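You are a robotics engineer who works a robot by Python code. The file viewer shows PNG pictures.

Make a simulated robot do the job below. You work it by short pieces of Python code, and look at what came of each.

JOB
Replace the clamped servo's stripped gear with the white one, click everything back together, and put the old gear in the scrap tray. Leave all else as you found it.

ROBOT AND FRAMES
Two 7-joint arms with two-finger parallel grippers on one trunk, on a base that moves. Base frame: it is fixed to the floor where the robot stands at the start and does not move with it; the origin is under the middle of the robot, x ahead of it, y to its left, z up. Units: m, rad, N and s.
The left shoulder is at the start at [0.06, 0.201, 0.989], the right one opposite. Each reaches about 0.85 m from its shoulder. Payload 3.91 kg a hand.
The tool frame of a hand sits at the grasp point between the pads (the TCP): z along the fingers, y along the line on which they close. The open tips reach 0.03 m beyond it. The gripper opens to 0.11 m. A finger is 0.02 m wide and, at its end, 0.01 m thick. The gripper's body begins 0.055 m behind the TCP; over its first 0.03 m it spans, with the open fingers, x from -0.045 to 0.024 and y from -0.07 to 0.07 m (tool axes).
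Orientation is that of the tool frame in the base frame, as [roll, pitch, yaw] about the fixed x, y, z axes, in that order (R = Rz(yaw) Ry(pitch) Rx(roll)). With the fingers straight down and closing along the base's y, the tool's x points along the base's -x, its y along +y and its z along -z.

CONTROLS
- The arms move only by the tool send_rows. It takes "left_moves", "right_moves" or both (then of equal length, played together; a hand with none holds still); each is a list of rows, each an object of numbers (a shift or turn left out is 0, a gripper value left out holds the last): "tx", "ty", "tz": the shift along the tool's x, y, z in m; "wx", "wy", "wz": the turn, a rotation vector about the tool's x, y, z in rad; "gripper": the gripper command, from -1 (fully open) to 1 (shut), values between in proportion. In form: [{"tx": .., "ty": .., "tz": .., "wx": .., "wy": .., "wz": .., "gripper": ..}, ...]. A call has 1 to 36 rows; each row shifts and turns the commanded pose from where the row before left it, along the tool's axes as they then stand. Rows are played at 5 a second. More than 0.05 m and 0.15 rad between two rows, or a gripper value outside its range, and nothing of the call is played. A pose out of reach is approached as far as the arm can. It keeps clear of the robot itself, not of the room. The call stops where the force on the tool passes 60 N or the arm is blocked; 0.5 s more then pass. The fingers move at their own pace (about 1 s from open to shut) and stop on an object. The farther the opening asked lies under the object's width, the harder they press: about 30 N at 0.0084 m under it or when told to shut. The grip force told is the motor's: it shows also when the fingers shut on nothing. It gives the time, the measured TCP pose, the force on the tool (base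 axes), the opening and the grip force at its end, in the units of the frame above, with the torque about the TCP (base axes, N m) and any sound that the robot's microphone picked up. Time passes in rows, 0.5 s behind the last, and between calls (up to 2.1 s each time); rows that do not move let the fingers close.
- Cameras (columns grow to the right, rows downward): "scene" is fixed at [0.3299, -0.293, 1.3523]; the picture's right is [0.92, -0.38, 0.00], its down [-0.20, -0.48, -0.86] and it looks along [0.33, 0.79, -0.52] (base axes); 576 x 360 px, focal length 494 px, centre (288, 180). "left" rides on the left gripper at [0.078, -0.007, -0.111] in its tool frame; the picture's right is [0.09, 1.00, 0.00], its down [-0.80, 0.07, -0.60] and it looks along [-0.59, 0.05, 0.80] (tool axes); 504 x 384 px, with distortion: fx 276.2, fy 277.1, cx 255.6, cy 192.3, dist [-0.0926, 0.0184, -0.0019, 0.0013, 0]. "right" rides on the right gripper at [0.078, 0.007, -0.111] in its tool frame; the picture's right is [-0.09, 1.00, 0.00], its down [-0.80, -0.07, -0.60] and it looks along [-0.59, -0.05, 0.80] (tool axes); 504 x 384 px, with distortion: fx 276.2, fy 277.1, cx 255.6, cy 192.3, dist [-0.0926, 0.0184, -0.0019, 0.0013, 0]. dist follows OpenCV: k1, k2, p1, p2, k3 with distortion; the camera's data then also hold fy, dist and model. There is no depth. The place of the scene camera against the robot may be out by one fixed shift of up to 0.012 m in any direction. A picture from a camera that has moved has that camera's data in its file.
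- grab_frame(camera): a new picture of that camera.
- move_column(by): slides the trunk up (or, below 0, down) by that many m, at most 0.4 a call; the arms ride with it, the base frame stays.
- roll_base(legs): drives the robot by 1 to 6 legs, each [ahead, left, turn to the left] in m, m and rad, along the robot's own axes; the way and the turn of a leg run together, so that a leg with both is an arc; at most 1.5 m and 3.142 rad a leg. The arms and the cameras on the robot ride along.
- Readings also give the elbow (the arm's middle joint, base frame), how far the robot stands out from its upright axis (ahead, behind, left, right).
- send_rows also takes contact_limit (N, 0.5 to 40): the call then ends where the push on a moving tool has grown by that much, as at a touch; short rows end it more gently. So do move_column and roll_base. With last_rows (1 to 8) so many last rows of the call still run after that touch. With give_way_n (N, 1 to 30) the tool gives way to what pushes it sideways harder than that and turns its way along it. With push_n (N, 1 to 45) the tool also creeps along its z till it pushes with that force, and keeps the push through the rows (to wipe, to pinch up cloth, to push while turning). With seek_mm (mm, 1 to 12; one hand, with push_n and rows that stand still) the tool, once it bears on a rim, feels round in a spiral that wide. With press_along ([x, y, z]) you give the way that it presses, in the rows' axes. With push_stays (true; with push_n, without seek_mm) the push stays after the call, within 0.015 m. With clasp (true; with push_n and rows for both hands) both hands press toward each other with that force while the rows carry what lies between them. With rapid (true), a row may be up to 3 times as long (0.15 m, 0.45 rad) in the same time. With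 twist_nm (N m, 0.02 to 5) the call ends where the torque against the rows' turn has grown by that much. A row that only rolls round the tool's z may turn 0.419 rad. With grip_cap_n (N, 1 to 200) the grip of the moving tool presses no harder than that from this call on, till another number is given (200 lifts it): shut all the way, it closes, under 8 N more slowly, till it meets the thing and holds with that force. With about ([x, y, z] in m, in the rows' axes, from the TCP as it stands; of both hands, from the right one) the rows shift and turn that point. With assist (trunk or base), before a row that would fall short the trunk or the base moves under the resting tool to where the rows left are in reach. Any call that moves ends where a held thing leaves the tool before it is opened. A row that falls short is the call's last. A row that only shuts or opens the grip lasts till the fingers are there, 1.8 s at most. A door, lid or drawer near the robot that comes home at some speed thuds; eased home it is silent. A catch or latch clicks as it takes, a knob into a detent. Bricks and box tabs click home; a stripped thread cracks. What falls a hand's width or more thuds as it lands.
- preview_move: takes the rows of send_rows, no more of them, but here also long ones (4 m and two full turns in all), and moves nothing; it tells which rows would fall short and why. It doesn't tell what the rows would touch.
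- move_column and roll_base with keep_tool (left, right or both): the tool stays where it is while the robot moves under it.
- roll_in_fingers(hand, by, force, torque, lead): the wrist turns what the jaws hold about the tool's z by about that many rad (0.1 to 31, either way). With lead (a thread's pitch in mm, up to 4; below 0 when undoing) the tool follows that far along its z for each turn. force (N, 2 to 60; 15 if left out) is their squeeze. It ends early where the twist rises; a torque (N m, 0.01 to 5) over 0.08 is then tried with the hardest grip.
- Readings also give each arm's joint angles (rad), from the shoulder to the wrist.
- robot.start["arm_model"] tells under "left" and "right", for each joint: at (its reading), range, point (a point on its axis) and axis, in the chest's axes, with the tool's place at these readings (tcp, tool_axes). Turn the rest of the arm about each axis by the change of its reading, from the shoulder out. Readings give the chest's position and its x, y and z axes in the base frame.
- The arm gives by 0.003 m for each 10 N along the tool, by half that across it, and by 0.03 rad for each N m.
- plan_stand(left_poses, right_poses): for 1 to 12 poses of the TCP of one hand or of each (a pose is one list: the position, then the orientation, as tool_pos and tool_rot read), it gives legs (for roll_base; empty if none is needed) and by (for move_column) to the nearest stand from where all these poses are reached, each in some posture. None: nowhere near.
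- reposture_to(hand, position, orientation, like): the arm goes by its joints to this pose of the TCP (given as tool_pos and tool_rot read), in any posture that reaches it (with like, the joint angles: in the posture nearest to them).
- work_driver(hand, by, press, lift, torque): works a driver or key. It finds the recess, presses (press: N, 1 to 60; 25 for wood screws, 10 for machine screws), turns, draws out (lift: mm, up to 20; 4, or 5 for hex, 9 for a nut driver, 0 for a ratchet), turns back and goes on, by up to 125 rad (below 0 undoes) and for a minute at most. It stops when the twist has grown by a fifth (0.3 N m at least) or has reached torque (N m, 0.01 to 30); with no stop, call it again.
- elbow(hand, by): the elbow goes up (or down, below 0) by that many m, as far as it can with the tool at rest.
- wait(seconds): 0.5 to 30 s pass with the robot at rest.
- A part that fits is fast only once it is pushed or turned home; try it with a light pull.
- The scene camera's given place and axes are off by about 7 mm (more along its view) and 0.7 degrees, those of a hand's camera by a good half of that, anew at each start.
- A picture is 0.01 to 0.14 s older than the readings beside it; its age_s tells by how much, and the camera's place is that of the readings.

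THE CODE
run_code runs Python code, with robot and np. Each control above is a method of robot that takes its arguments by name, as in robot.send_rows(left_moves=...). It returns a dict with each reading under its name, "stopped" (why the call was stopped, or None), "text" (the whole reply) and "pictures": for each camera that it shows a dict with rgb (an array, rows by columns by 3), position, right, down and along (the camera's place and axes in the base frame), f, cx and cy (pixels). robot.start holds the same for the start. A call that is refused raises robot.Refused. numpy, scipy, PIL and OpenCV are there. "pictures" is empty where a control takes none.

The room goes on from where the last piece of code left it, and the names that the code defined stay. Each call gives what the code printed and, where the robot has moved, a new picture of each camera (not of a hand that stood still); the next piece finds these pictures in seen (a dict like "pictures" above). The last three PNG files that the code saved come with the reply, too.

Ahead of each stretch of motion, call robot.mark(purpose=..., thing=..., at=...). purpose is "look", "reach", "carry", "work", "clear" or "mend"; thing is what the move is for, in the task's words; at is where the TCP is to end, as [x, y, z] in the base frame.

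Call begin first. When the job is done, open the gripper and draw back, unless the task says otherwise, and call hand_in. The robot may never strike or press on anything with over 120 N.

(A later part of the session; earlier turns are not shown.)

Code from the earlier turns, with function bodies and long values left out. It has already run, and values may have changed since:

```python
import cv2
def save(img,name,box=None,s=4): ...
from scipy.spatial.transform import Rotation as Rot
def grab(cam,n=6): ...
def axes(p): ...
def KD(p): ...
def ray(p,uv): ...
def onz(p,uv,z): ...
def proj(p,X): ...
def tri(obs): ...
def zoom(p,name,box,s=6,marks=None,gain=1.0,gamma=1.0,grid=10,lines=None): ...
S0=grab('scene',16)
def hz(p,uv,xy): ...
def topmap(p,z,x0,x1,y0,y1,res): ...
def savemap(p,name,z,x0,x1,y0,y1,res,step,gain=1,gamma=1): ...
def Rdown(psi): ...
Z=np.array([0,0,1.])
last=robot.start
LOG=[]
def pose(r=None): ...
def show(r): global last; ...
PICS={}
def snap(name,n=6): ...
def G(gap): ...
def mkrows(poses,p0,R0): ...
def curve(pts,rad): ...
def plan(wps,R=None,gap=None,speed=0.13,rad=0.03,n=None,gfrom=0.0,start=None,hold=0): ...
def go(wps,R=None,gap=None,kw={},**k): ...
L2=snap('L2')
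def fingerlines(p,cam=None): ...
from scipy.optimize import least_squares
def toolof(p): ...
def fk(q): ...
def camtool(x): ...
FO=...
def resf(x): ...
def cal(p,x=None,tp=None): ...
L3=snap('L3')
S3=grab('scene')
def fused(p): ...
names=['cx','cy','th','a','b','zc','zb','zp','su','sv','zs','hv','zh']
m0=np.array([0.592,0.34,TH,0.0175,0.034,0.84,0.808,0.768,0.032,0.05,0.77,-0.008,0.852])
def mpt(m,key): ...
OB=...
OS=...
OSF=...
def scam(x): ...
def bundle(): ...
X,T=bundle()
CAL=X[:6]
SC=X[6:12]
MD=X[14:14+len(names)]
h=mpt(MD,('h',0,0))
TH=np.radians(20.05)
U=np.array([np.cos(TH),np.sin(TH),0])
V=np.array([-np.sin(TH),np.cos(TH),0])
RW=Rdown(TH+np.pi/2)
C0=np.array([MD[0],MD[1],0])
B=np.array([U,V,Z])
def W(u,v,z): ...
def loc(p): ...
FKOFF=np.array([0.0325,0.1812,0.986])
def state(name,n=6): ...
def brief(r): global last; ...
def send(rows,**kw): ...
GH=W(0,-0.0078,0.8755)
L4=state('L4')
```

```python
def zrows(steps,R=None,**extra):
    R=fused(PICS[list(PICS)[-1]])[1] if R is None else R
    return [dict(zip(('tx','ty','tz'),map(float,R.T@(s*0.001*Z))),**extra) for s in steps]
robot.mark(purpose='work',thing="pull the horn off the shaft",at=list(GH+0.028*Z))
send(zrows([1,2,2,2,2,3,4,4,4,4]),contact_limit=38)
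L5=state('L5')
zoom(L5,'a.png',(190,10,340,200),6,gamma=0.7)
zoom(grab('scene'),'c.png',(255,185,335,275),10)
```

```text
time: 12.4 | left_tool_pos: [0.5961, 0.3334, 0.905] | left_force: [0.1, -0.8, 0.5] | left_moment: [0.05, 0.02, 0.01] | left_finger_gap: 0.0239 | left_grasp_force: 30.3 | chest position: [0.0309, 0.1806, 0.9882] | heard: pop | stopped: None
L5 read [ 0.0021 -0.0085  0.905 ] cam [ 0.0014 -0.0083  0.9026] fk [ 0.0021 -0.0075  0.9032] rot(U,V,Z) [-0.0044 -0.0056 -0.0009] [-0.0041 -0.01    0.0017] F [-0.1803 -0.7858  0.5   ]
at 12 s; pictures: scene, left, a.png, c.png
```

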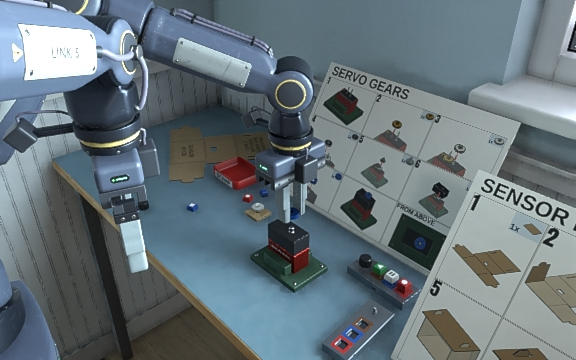

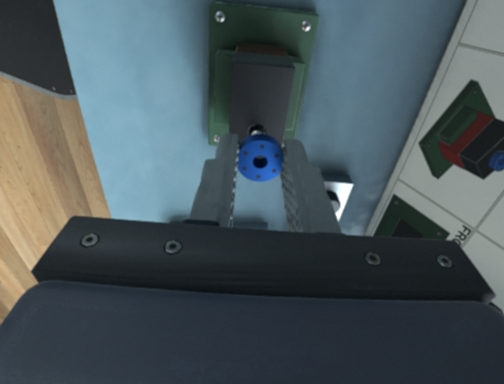

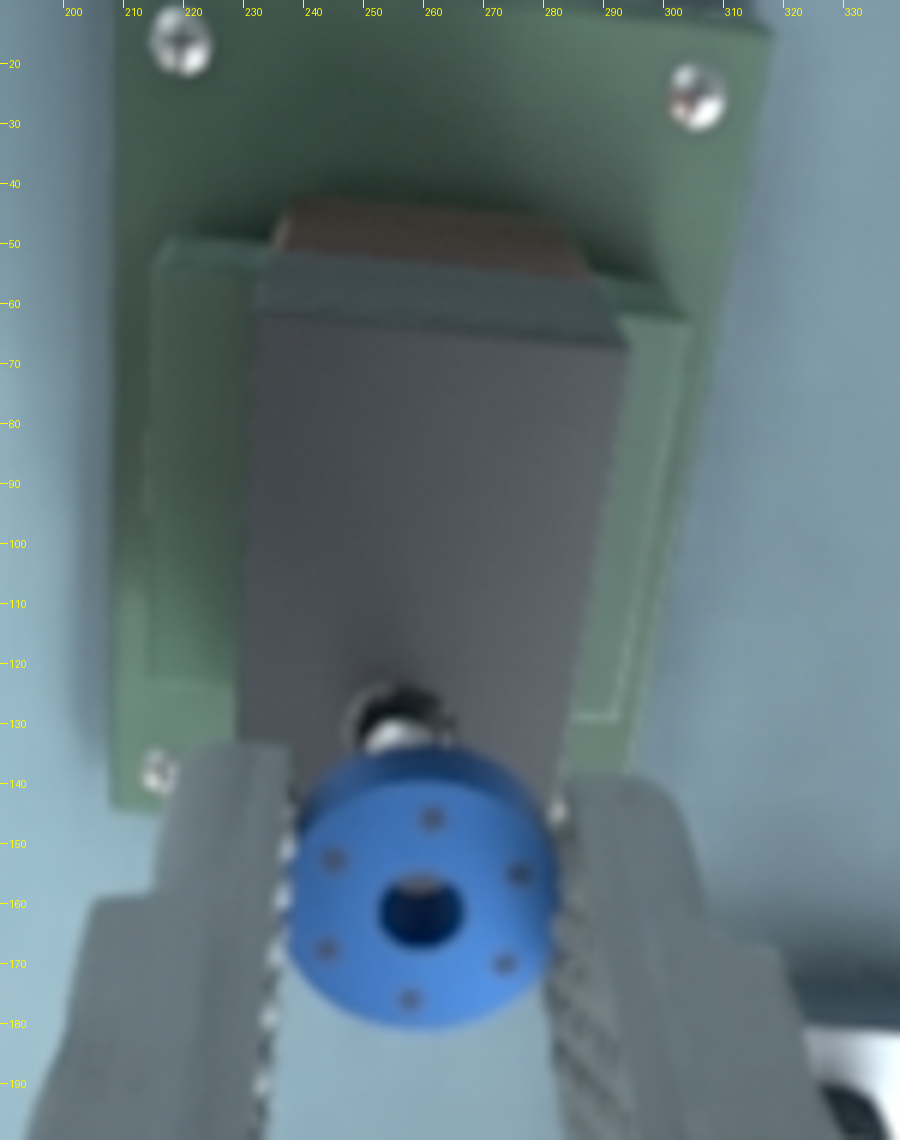

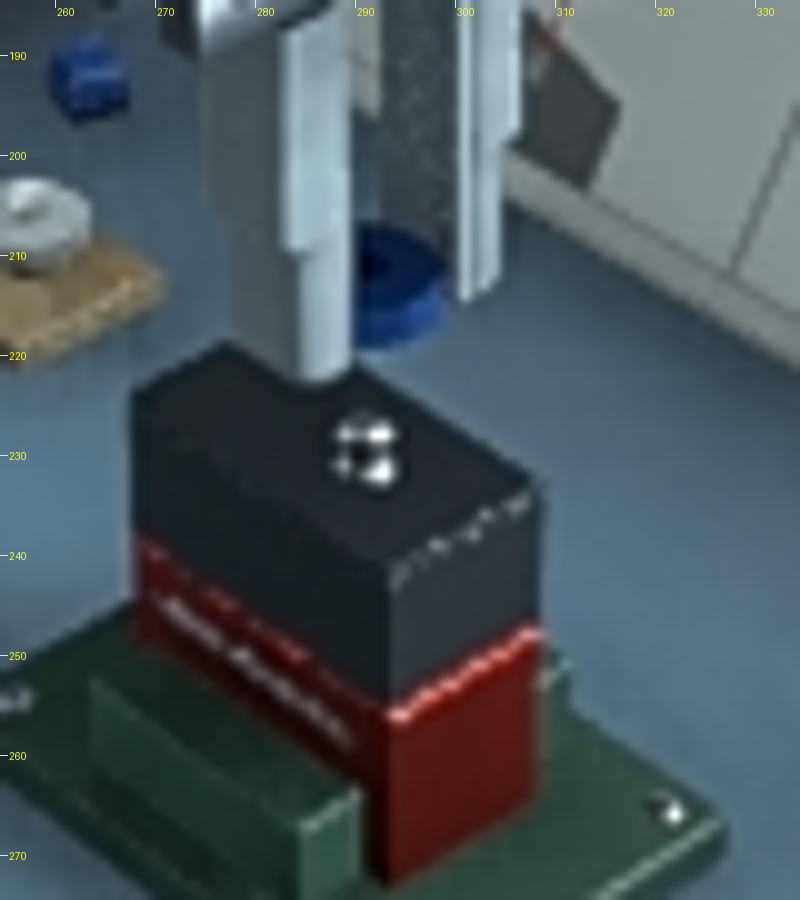

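```python
def cur():
    p=PICS[list(PICS)[-1]]
    if not np.allclose(p['tp'],last['left_tool_pos']): p=snap('t%d'%len(PICS),1)
    t,R=fused(p);tf,Rf=fk(p['q'])
    return (2*t+tf+FKOFF+np.array(last['chest position'])-[0.0309,0.1806,0.9882])/3,R
Sc=scam(SC);c=onz(Sc,(293.5,288),0.7705);print('table',hz(Sc,(293.5,292.3),c))
PH=W(-0.115,0.10,0.792)
robot.mark(purpose='carry',thing="the horn, to a free spot on the table",at=list(PH))
send(plan([W(-0.115,0.10,0.895),W(-0.115,0.10,0.802)],RW,rad=0.07,start=cur()))
state('H0',1)
send(zrows([2]*2+[1.2]*10),contact_limit=3)
H1=state('H1')
zoom(H1,'a.png',(190,80,340,200),6,gamma=0.7)
zoom(grab('scene'),'c.png',(165,205,245,285),10)
```

```text
table [0.573  0.2724 0.7607]
time: 14.7 | left_tool_pos: [0.4495, 0.3951, 0.8033] | left_force: [-0.2, 0.4, -0.8] | left_moment: [-0.02, 0.0, -0.04] | left_finger_gap: 0.0239 | left_grasp_force: 30.2 | chest position: [0.0306, 0.1807, 0.9882] | stopped: None
H0 read [-0.1145  0.0997  0.8033] cam [-0.1161  0.1007  0.8031] fk [-0.1156  0.1     0.8018] rot(U,V,Z) [0.0009 0.0017 0.0012] [0.0021 0.0004 0.0033] F [-0.0507  0.4443 -0.8   ]
time: 17.6 | left_tool_pos: [0.4482, 0.3947, 0.8189] | left_force: [-0.4, -0.2, -0.7] | left_moment: [0.03, 0.0, -0.01] | left_finger_gap: 0.0239 | left_grasp_force: 29.8 | chest position: [0.0306, 0.1807, 0.9882] | stopped: None
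H1 read [-0.1158  0.0998  0.8189] cam [-0.1148  0.1009  0.8175] fk [-0.1154  0.1003  0.818 ] rot(U,V,Z) [0.0012 0.0025 0.0005] [0.0023 0.0005 0.002 ] F [-0.4443 -0.0507 -0.7   ]
at 18 s; pictures: scene, left, a.png, c.png
```

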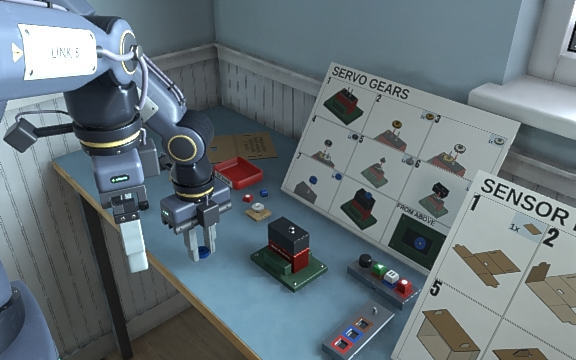

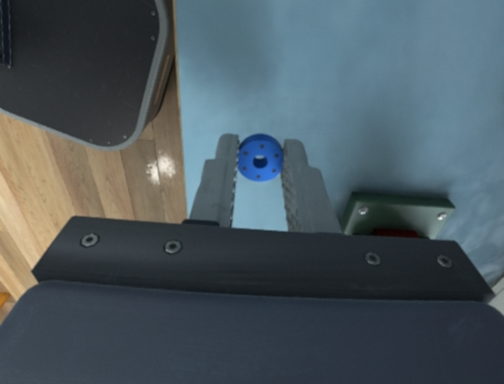

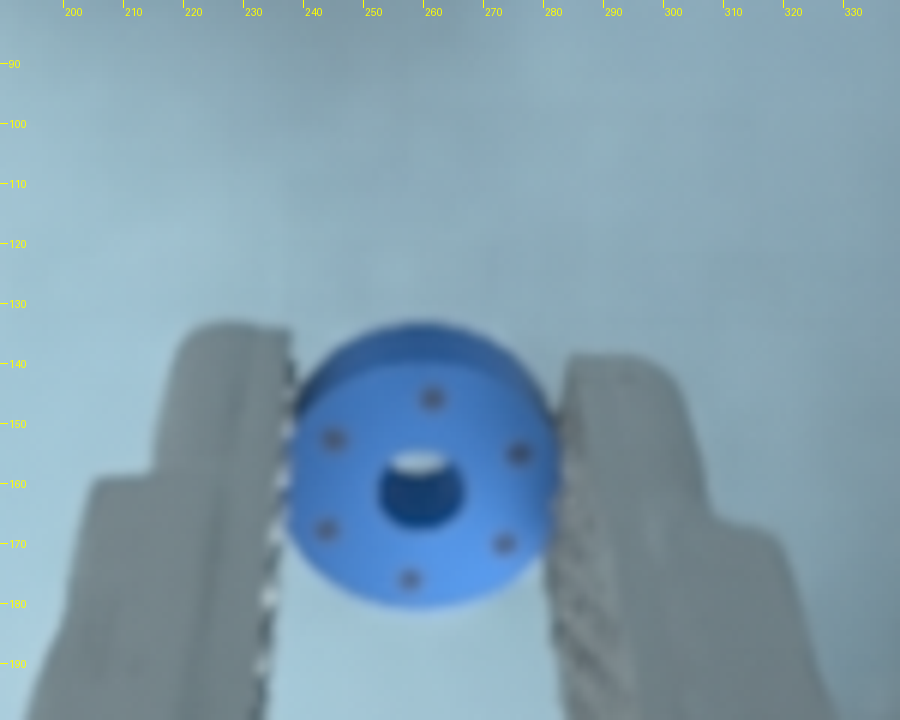

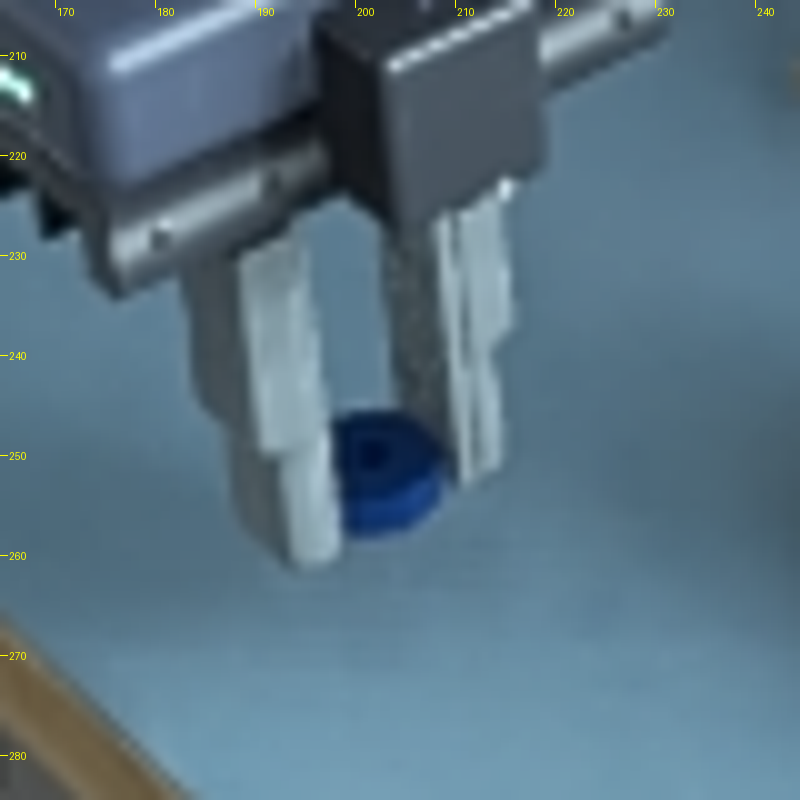

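```python
def down(steps,**k): return zrows([-s for s in steps],**k)
def up(steps,**k): return zrows(steps,**k)
send(down([3,5,5,4,3,2]+[1.2]*11),contact_limit=3)
H2=state('H2')
zoom(H2,'a.png',(190,80,340,200),6,gamma=0.7)
```

```text
time: 20.6 | left_tool_pos: [0.4477, 0.3941, 0.7918] | left_force: [-0.2, -0.7, 0.8] | left_moment: [-0.01, -0.03, 0.01] | left_finger_gap: 0.0239 | left_grasp_force: 30.3 | chest position: [0.0306, 0.1807, 0.9882] | stopped in row 12 (left hand): the force on the tool changed by as much as was asked; the commanded pose now lies on the row's line, as far along as the tool got | stopped: stopped in row 12 (left hand): the force on the tool changed by as much as was asked; the commanded pose now lies on the row's line, as far along as the tool got
H2 read [-0.1165  0.0994  0.7918] cam [-0.1151  0.0987  0.7896] fk [-0.1156  0.1004  0.7898] rot(U,V,Z) [0.0007 0.0025 0.001 ] [0.0029 0.0006 0.0016] F [-0.4279 -0.589   0.8   ]
at 21 s; pictures: scene, left, a.png
```

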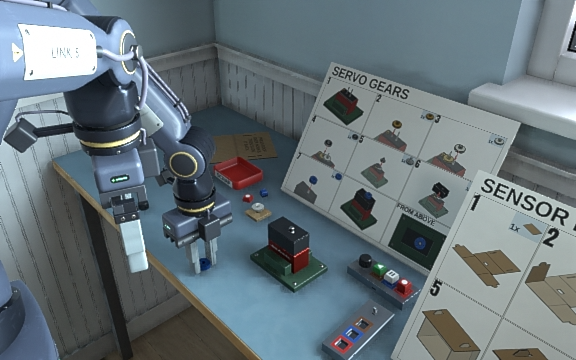

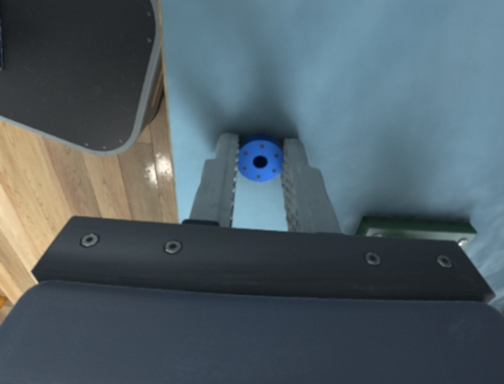

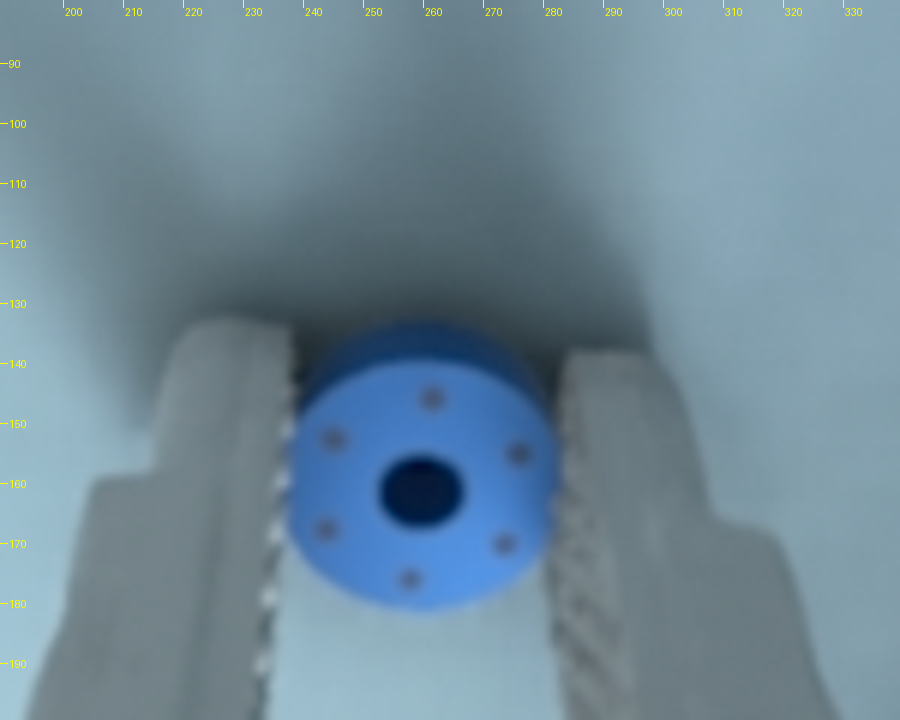

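```python
SPOT={'horn':cur()}
ZT=0.760
robot.mark(purpose='clear',thing="the horn",at=list(SPOT['horn'][0]))
send([dict(gripper=G(0.040))])
H3=state('H3')
robot.mark(purpose='reach',thing="the servo's cover",at=list(W(0,0,0.852)))
s=cur()
send(plan([s[0]+0.115*Z,W(0,0,0.905),W(0,0,0.880)],RW,0.056,rad=0.05,start=s,gfrom=0.25))
K0=state('K0')
zoom(H3,'b.png',(190,80,340,200),6,gamma=0.7)
zoom(K0,'a.png',(190,0,340,200),6,gamma=0.7,marks=proj(cal(K0,tp=cur()),np.array([mpt(MD,k) for k in OB['L2']])))
```

```text
time: 21.1 | left_tool_pos: [0.4478, 0.3962, 0.7913] | left_force: [-0.2, 0.5, 0.0] | left_mean force: [-0.11, 0.24, 0.36] | left_moment: [0.0, 0.04, 0.0] | left_finger_gap: 0.0399 | left_grasp_force: 0.1 | chest position: [0.0306, 0.1807, 0.9882] | stopped: None
H3 read [-0.1157  0.1013  0.7913] cam [-0.1153  0.1012  0.7914] fk [-0.1153  0.101   0.7902] rot(U,V,Z) [-0.      0.0034  0.0015] [0.0013 0.0005 0.002 ] F [-0.0165  0.5383  0.    ]
time: 23.8 | left_tool_pos: [0.5901, 0.3395, 0.8802] | left_force: [-0.6, -0.1, -0.1] | left_moment: [0.01, 0.0, 0.01] | left_finger_gap: 0.0559 | left_grasp_force: 0.1 | chest position: [0.031, 0.1806, 0.9882] | stopped: None
K0 read [-0.0015 -0.0007  0.8802] cam [-0.0002 -0.0003  0.881 ] fk [ 0.0001 -0.0005  0.8798] rot(U,V,Z) [ 0.0023 -0.0021  0.0008] [ 0.0047 -0.0061  0.0025] F [-0.5979  0.1118 -0.1   ]
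at 24 s; pictures: scene, left, b.png, a.png
```

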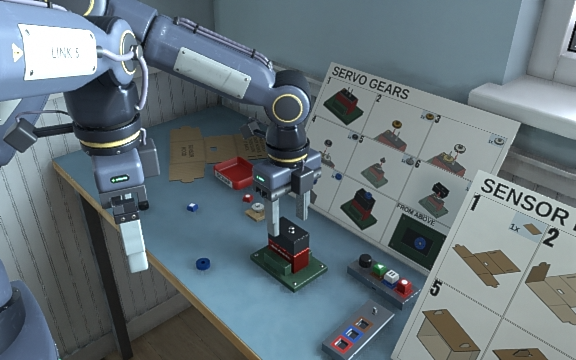

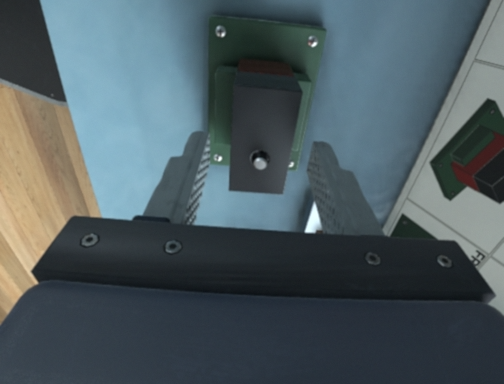

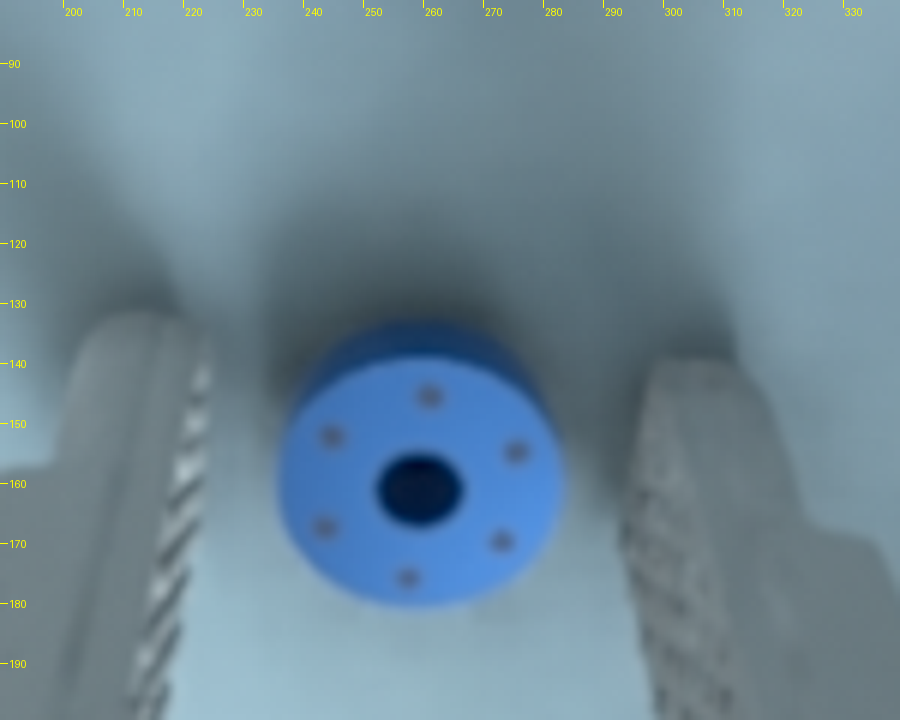

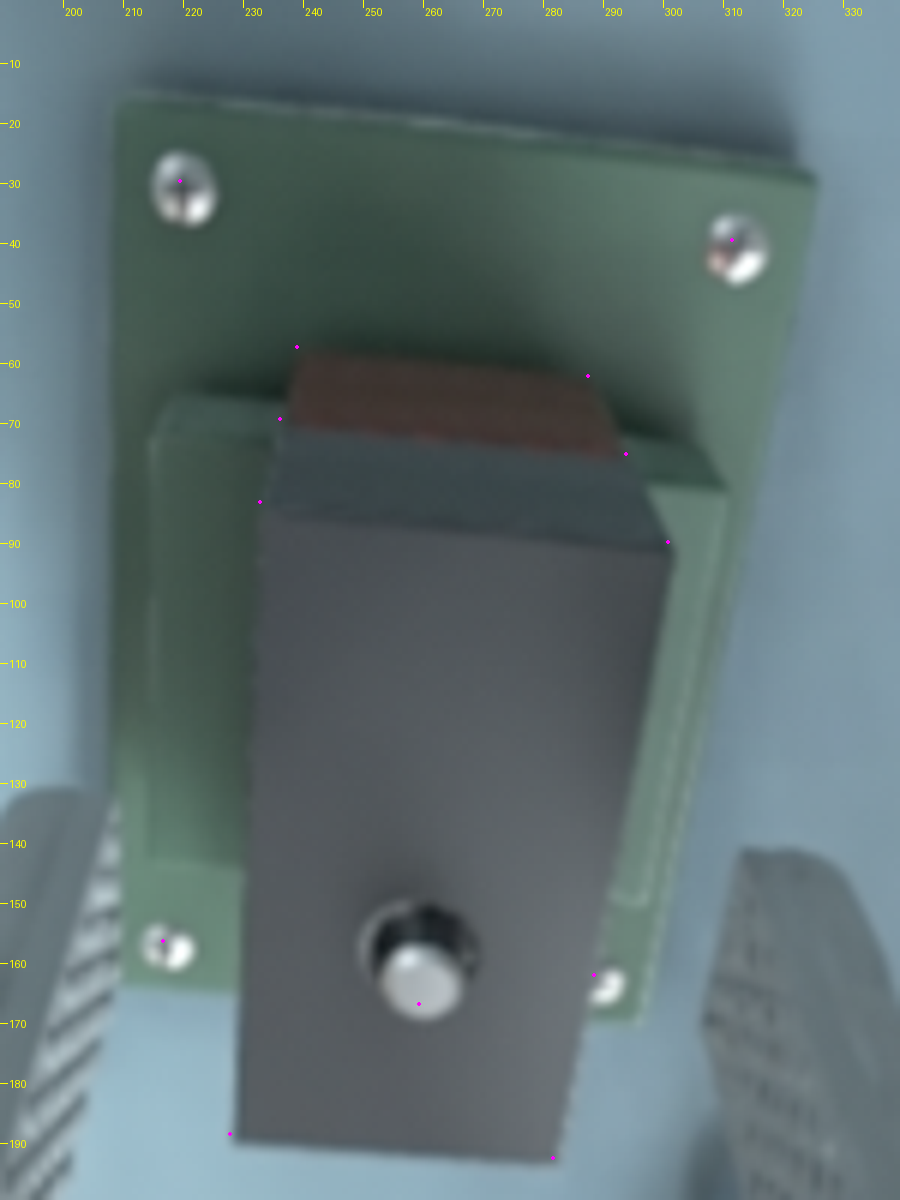

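```python
GK=W(0,0,0.850)
s=cur()
send(plan([GK],RW,0.046,speed=0.05,start=s,gfrom=0.5)+[dict(gripper=1),dict(gripper=1)],contact_limit=15)
K1=state('K1');GKpose=cur()
zoom(K1,'a.png',(190,0,340,240),5,gamma=0.7)
if last['stopped'] is None and 0.031<last['left_finger_gap']<0.037 and np.linalg.norm(last['left_force'])<5:
    robot.mark(purpose='work',thing="pull the cover off the servo",at=list(GK+0.055*Z))
    send(up([1,2,2,2,2,3,4,5,5,5,5,5,5,5,4]),contact_limit=38)
    K2=state('K2')
    zoom(K2,'b.png',(190,0,340,240),5,gamma=0.7)
    zoom(grab('scene'),'c.png',(255,185,335,275),10,gamma=.8)
```

```text
time: 26.5 | left_tool_pos: [0.5915, 0.3395, 0.8488] | left_force: [1.8, 1.6, 0.5] | left_mean force: [1.53, 2.05, -0.02] | left_moment: [0.03, -0.07, -0.03] | left_finger_gap: 0.0361 | left_grasp_force: 30.3 | chest position: [0.0311, 0.1808, 0.9882] | stopped: None
K1 read [-0.0001 -0.0012  0.8488] cam [-0.0005 -0.0011  0.8489] fk [-0.0002 -0.0009  0.8485] rot(U,V,Z) [ 0.0027 -0.0023  0.0009] [ 0.0045 -0.0033  0.0024] F [2.2395 0.8859 0.5   ]
time: 30.1 | left_tool_pos: [0.5908, 0.3399, 0.9049] | left_force: [1.5, 0.1, -0.8] | left_moment: [0.0, -0.01, -0.01] | left_finger_gap: 0.0361 | left_grasp_force: 29.4 | chest position: [0.0309, 0.1806, 0.9882] | heard: pop | stopped: None
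K2 read [-0.0007 -0.0006  0.9049] cam [-0.0011  0.0004  0.9053] fk [-0.      0.0003  0.9041] rot(U,V,Z) [ 0.0025  0.0018 -0.0003] [ 0.0051 -0.0011  0.0026] F [ 1.4434 -0.4203 -0.8   ]
at 30 s; pictures: scene, left, a.png, b.png, c.png
```

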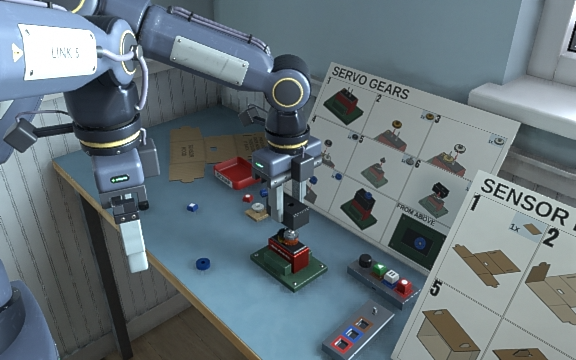

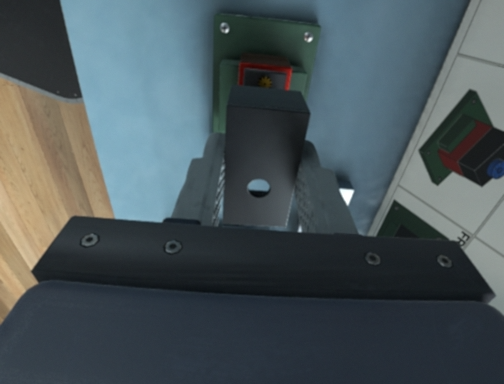

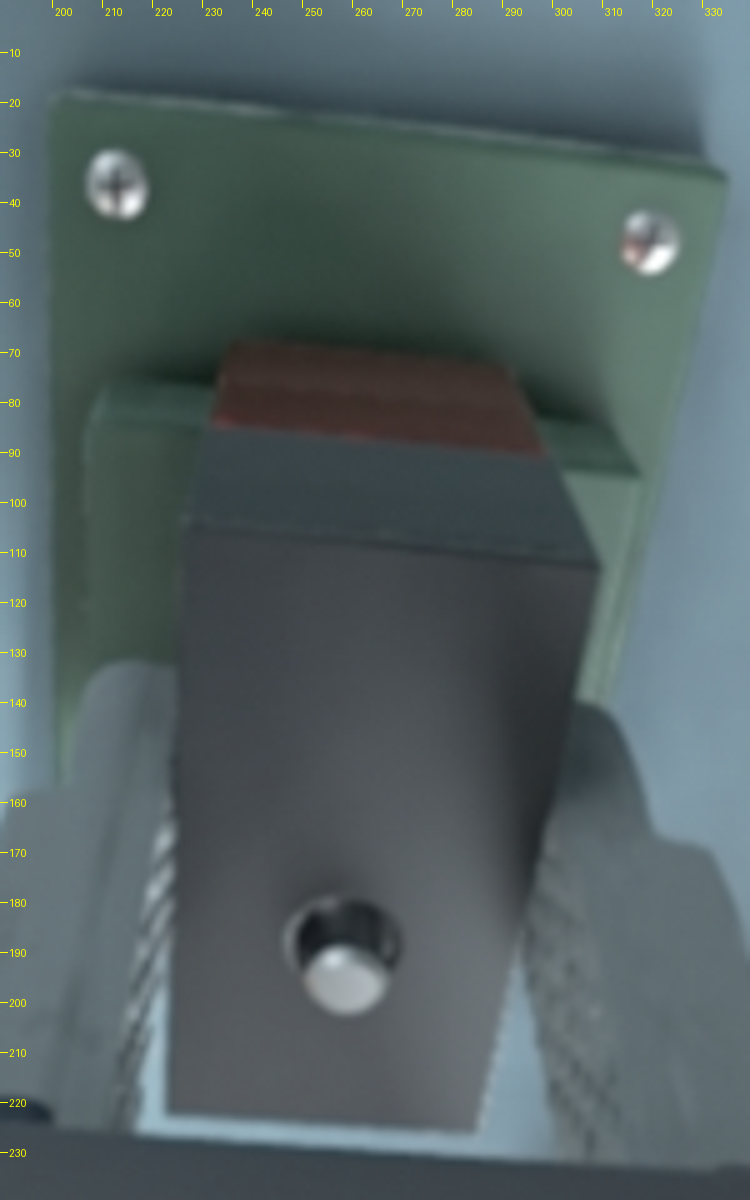

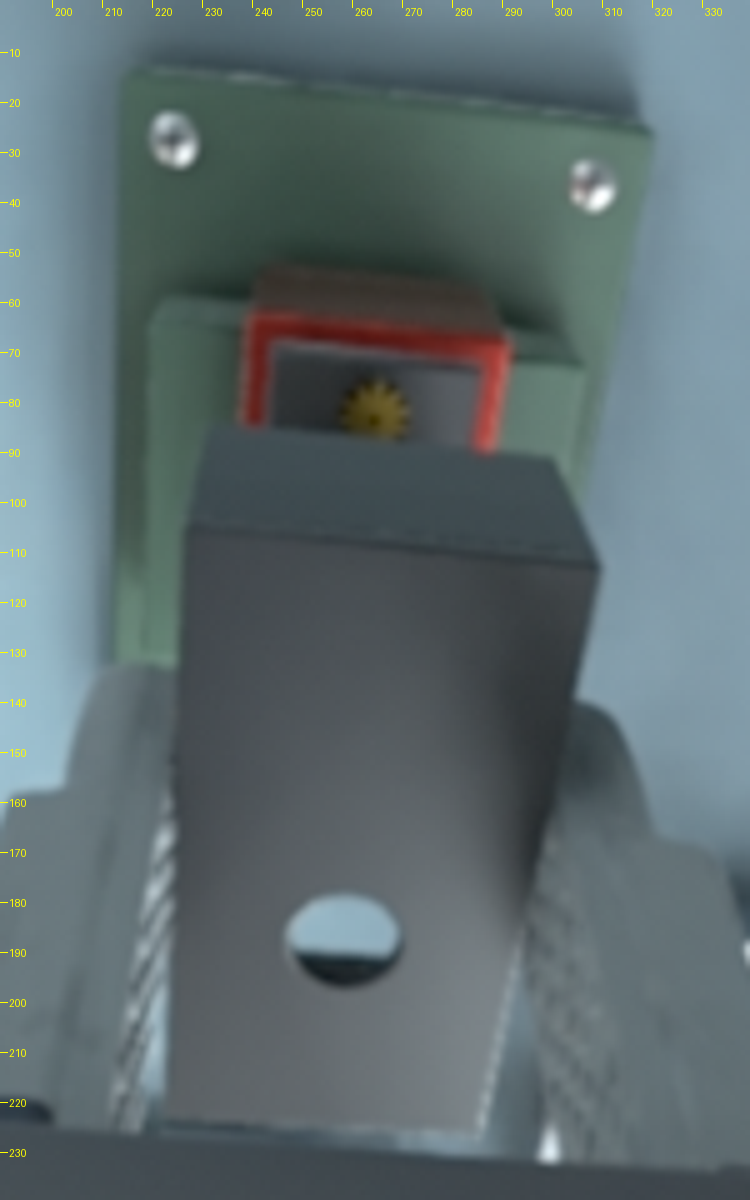

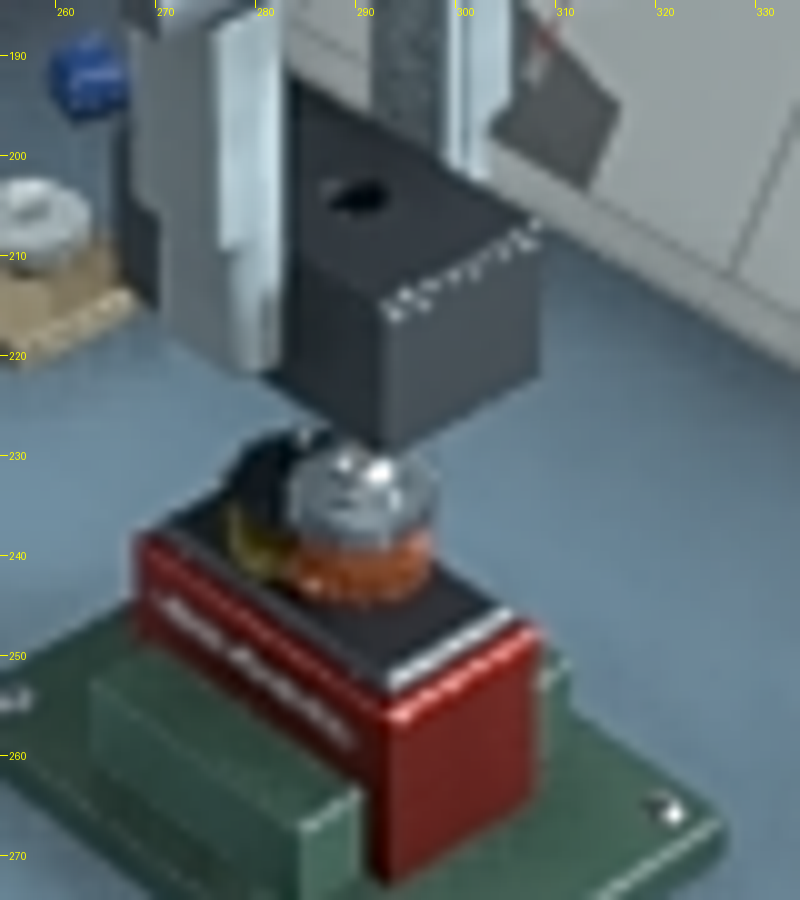

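```python
robot.mark(purpose='carry',thing="the cover, to a free spot on the table",at=list(W(-0.065,0.185,0.798)))
send(plan([W(-0.065,0.185,0.905),W(-0.065,0.185,0.805)],RW,rad=0.08,start=cur()))
state('K3',1)
send(down([2,1.5]+[1.2]*8),contact_limit=3)
K4=state('K4');SPOT['cover']=cur()
S4=grab('scene',16)
zoom(S4,'c.png',(262,215,318,265),18,gamma=.7,grid=5)
```

```text
time: 32.8 | left_tool_pos: [0.468, 0.4912, 0.8055] | left_force: [0.0, 0.0, -0.9] | left_moment: [-0.01, 0.01, 0.02] | left_finger_gap: 0.0361 | left_grasp_force: 30.3 | chest position: [0.0306, 0.181, 0.9882] | stopped: None
K3 read [-0.0642  0.1836  0.8055] cam [-0.0641  0.1845  0.8051] fk [-0.0639  0.1846  0.804 ] rot(U,V,Z) [-0.0006  0.0031  0.0008] [ 0.0003 -0.0007  0.0029] F [ 0.   0.  -0.9]
time: 34.9 | left_tool_pos: [0.4679, 0.4914, 0.7974] | left_force: [0.4, -0.2, 0.8] | left_moment: [0.02, -0.02, -0.02] | left_finger_gap: 0.0361 | left_grasp_force: 29.8 | chest position: [0.0306, 0.1809, 0.9881] | stopped in row 8 (left hand): the force on the tool changed by as much as was asked; the commanded pose now lies on the row's line, as far along as the tool got | stopped: stopped in row 8 (left hand): the force on the tool changed by as much as was asked; the commanded pose now lies on the row's line, as far along as the tool got
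K4 read [-0.0642  0.1839  0.7974] cam [-0.0642  0.184   0.7978] fk [-0.0641  0.1845  0.7966] rot(U,V,Z) [-0.0013  0.0003  0.0004] [ 0.0016 -0.0007  0.002 ] F [ 0.3072 -0.325   0.8   ]
at 35 s; pictures: scene, left, c.png
```

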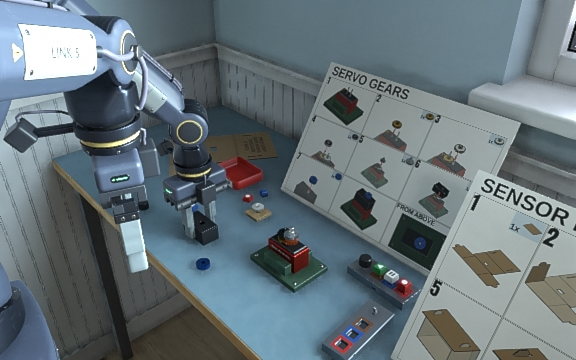

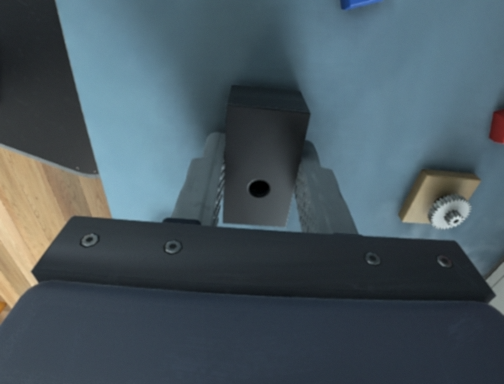

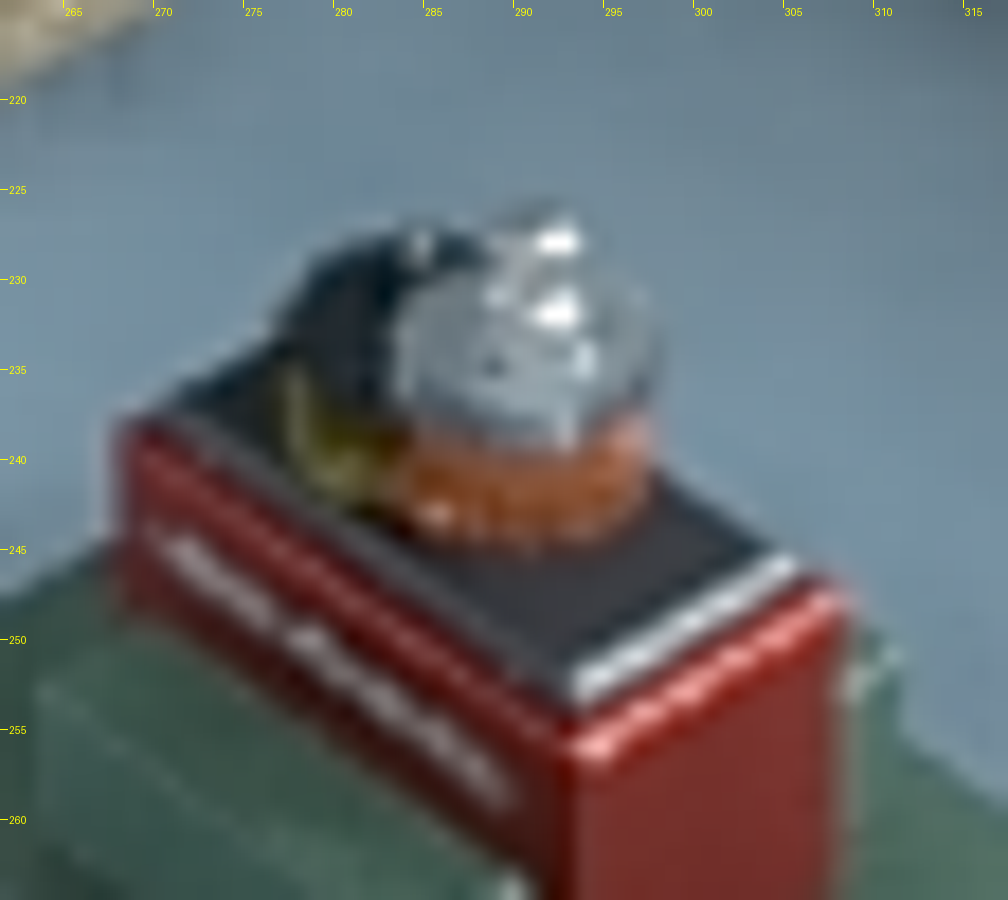

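```python
robot.mark(purpose='clear',thing="the cover",at=list(SPOT['cover'][0]))
send([dict(gripper=G(0.052))])
K5=state('K5')
robot.mark(purpose='reach',thing="the grey output gear",at=list(W(0,-0.0078,0.862)))
s=cur()
rows=plan([s[0]+0.085*Z,W(-0.002,0.022,0.882)],RW,0.046,rad=0.045,start=s,gfrom=0.5)
send(rows)
O0=state('O0',10)
zoom(O0,'a.png',(205,95,315,225),9,gamma=0.7)
zoom(K5,'b.png',(390,155,490,240),9,gamma=0.9)
```

```text
time: 35.6 | left_tool_pos: [0.4683, 0.4911, 0.7975] | left_force: [-0.2, -0.9, -0.3] | left_mean force: [0.21, 0.11, 0.22] | left_moment: [0.01, -0.02, 0.0] | left_finger_gap: 0.0522 | left_grasp_force: 0.0 | chest position: [0.0306, 0.181, 0.9882] | stopped: None
K5 read [-0.0639  0.1834  0.7975] cam [-0.0648  0.1846  0.7968] fk [-0.0638  0.1838  0.7972] rot(U,V,Z) [-0.0011  0.0027  0.0005] [0.0005 0.0002 0.0028] F [-0.4964 -0.7769 -0.3   ]
time: 38.1 | left_tool_pos: [0.5807, 0.3604, 0.8817] | left_force: [0.7, -0.1, 0.5] | left_moment: [-0.02, 0.02, 0.02] | left_finger_gap: 0.0461 | left_grasp_force: 0.1 | chest position: [0.0309, 0.1806, 0.9882] | stopped: None
O0 read [-0.0031  0.0221  0.8817] cam [-0.0027  0.0221  0.8806] fk [-0.0025  0.0218  0.8818] rot(U,V,Z) [ 0.0008  0.003  -0.0012] [ 0.0013 -0.0006  0.0007] F [ 0.6233 -0.3339  0.5   ]
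at 38 s; pictures: scene, left, a.png, b.png
```

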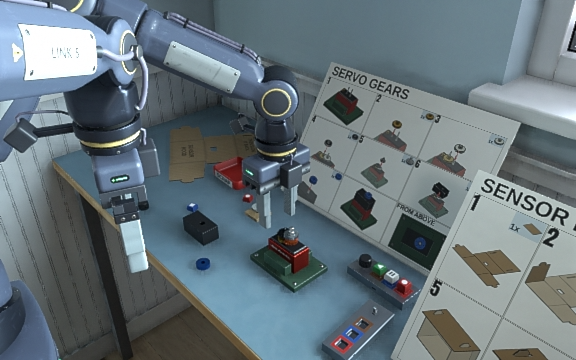

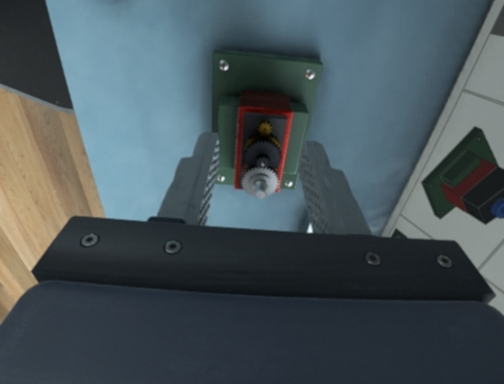

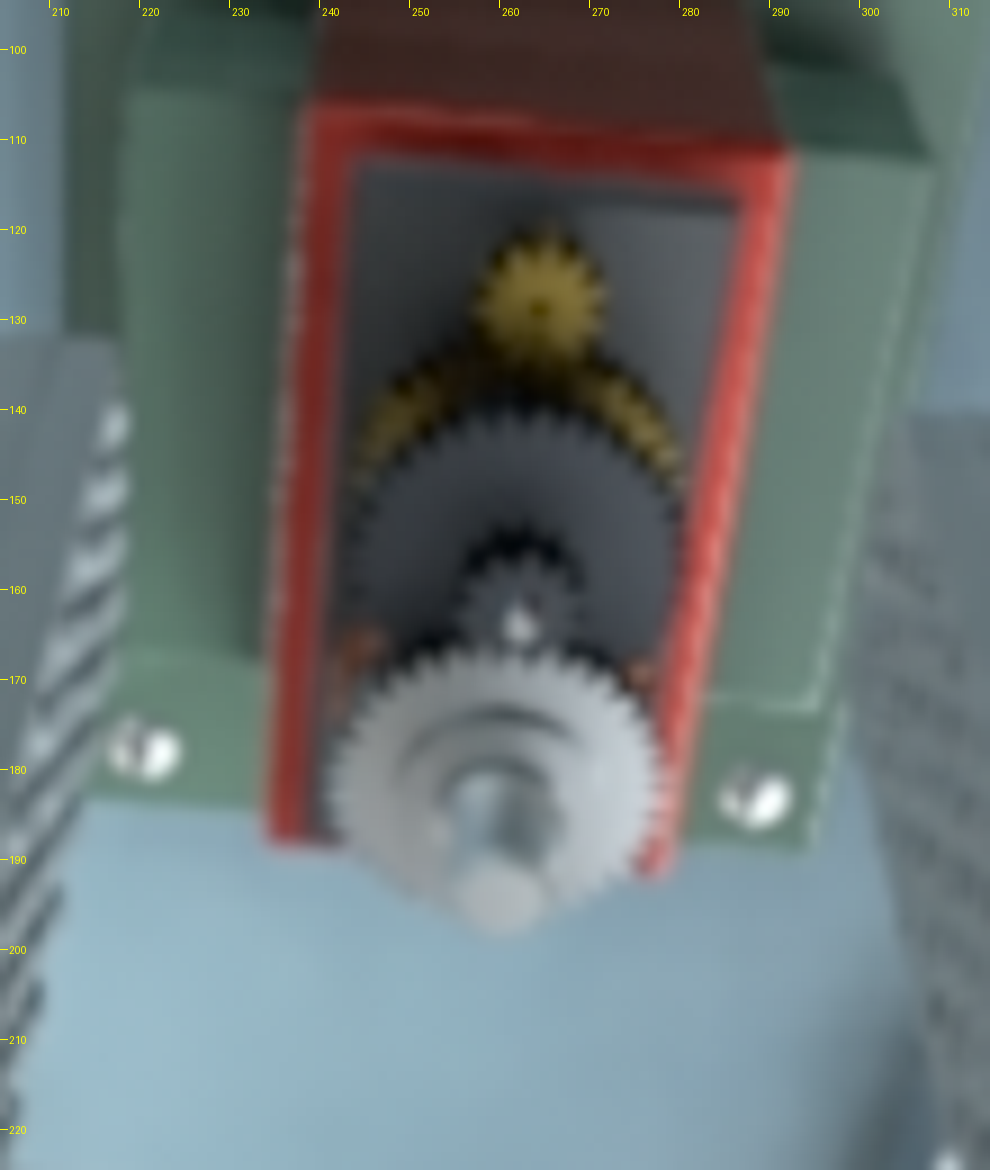

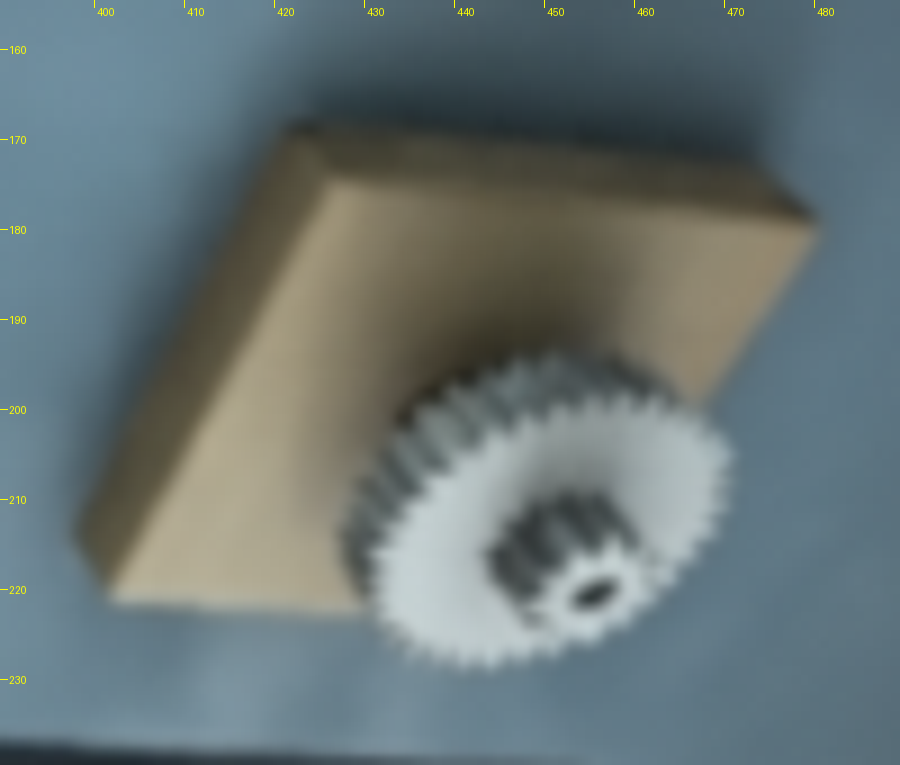

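```python
def patch(pc,center,half,res=0.0002):
    a=np.arange(-half,half+1e-9,res);A,Bv=np.meshgrid(a,a)
    P=center+A.reshape(-1,1)*U-Bv.reshape(-1,1)*V
    uv=proj(pc,P).reshape(A.shape+(2,)).astype(np.float32)
    return cv2.remap(pc['rgb'].astype(np.float32),uv[...,0],uv[...,1],cv2.INTER_CUBIC)
def match(ref,pc,center,half=0.005,srch=0.004,res=0.0002):
    t=patch(ref,center,half,res).mean(2);im=patch(pc,center,half+srch,res).mean(2)
    m=cv2.matchTemplate(im,t,cv2.TM_CCOEFF_NORMED);_,sc,_,(x,y)=cv2.minMaxLoc(m)
    dx=dy=0
    if 0<x<m.shape[1]-1 and 0<y<m.shape[0]-1:
        dx=0.5*(m[y,x-1]-m[y,x+1])/(m[y,x-1]-2*m[y,x]+m[y,x+1]);dy=0.5*(m[y-1,x]-m[y+1,x])/(m[y-1,x]-2*m[y,x]+m[y+1,x])
    n=(m.shape[0]-1)/2
    return proj(pc,center+(x+dx-n)*res*U-(y+dy-n)*res*V)[0],sc
REF=cal(L2,tp=T['L2'])
SK=[('s',a,b) for a in (-1,1) for b in (-1,1)]
OB['K0']={('s',-1,1):(220,31),('s',1,1):(312.4,40.9),('s',-1,-1):(217.4,157.3),('c',-1,1):(233.7,84.5),('c',1,1):(302,91.3),('c',-1,-1):(228.2,190),('c',1,-1):(282.7,193.5),('b',-1,1):(237,70.5),('b',1,1):(293.8,76.3)}
OB['K1']={('s',-1,1):(213,36.5),('s',1,1):(319.6,48),('c',-1,1):(227,104.7),('c',1,1):(310,113),('c',-1,-1):(222.5,222.3),('c',1,-1):(285,226.3),('b',-1,1):(231.5,84.3),('b',1,1):(299.3,90.8)}
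OB['O0']={('b',-1,1):(238.3,105.7),('b',1,1):(293.3,111),('b',-1,-1):(234,188.5),('b',1,-1):(278.5,192),('s',-1,-1):(220.5,177.8),('s',1,-1):(288.3,183)}
OB['L4']={('h',0,0):(259.7,161.5),('c',1,1):(304.7,79.2),('b',-1,1):(235.3,58.5),('b',1,1):(295.3,64.7)}
for k in SK:
    if k[2]==1:
        for v in ('O0','L4'):
            uv,sc=match(cal(L3,tp=T['L3']),cal(PICS[v],tp=fused(PICS[v])),mpt(MD,k));print(v,k,uv,sc);OB[v][k]=tuple(uv)
X,T=bundle();CAL=X[:6];SC=X[6:12];MD=X[14:14+len(names)];Sc=scam(SC)
print(loc(mpt(MD,('h',0,0))),loc([MD[0],MD[1],0]),np.degrees(MD[2]))
for v in T: print(v,loc(T[v][0]),B@Rot.from_matrix(T[v][1]@RW.T).as_rotvec())
pc=cal(O0,tp=T['O0']);REF=pc
A2=mpt(MD,('h',0,0))
print('shaft top',loc(tri([(pc,(260.3,194.3)),(cal(K0,tp=T['K0']),(259.7,164)),(cal(K1,tp=T['K1']),(258.9,196))])[0]))
print('grey top',loc(hz(pc,(260,182.5),A2)))
print('pin1',loc(tri([(pc,(262.3,164.3)),(Sc,(284.8,228))])[0]))
def circ(c,r,n=60): return np.array([c+r*(np.cos(t)*U+np.sin(t)*V) for t in np.linspace(0,2*np.pi,n)])
```

```text
O0 ('s', -1, 1) [223.4334  64.7028] 0.9574812650680542
L4 ('s', -1, 1) [217.8929  18.3357] 0.9914531111717224
O0 ('s', 1, 1) [309.6254  73.5679] 0.970756471157074
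L4 ('s', 1, 1) [314.2909  28.8286] 0.9828193187713623
rms 0.5976240805553581 max 1.8369477012314661
cal [-0.0041 -0.0029  0.0036 -0.0075  0.0066 -0.0033] [0.0004 0.0003 0.001  0.0022 0.0017 0.0018]
scene [ 0.0015  0.0026  0.0029 -0.0028  0.0007  0.0035]
tip [0.0297 0.0096]
{'cx': (0.5915, 0.0003), 'cy': (0.3403, 0.0004), 'th': (0.3498, 0.0024), 'a': (0.0178, 0.0001), 'b': (0.0335, 0.0001), 'zc': (0.8425, 0.0011), 'zb': (0.811, 0.0012), 'zp': (0.7733, 0.0014), 'su': (0.0324, 0.0001), 'sv': (0.0502, 0.0002), 'zs': (0.7726, 0.0013), 'hv': (-0.0079, 0.0004), 'zh': (0.8547, 0.0012)}
[[ 0.0006  0.0007  0.0006  0.0003 -0.0012  0.0008]
 [ 0.0005 -0.001  -0.0005 -0.0003 -0.0001  0.0002]
 [-0.0004 -0.0006  0.0005  0.      0.     -0.0001]
 [-0.0001  0.0001 -0.0003  0.0005  0.0002 -0.0004]
 [ 0.0002  0.0008  0.0002  0.0001 -0.0003  0.0003]
 [-0.0003 -0.0002 -0.0002  0.0002  0.0004 -0.0003]
 [-0.0006  0.0002 -0.0003 -0.0001  0.0001  0.0005]]
[ 0.0002 -0.0084  0.8547] [ 0.0002 -0.0005  0.    ] 20.043239659642506
L0 [-0.191   0.1554  0.9817] [-0.0004  0.001   1.2213]
L2 [-0.0039  0.0685  0.9473] [-0.0004  0.003  -0.0068]
L3 [-0.0011 -0.0107  0.897 ] [ 0.0019 -0.0005 -0.0109]
K0 [-0.0009 -0.0004  0.8803] [ 0.0028 -0.0021  0.0004]
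K1 [ 0.0002 -0.0005  0.849 ] [ 0.0027 -0.0026  0.0012]
O0 [-0.0033  0.0221  0.881 ] [ 0.0011  0.0032 -0.0014]
L4 [ 0.0001 -0.0078  0.8749] [-0.0044 -0.005  -0.0003]
shaft top [ 0.0002 -0.0094  0.8484]
grey top [ 0.0001 -0.0084  0.837 ]
pin1 [-0.     0.007  0.839]
at 38 s; pictures: none, as the robot has not moved
```

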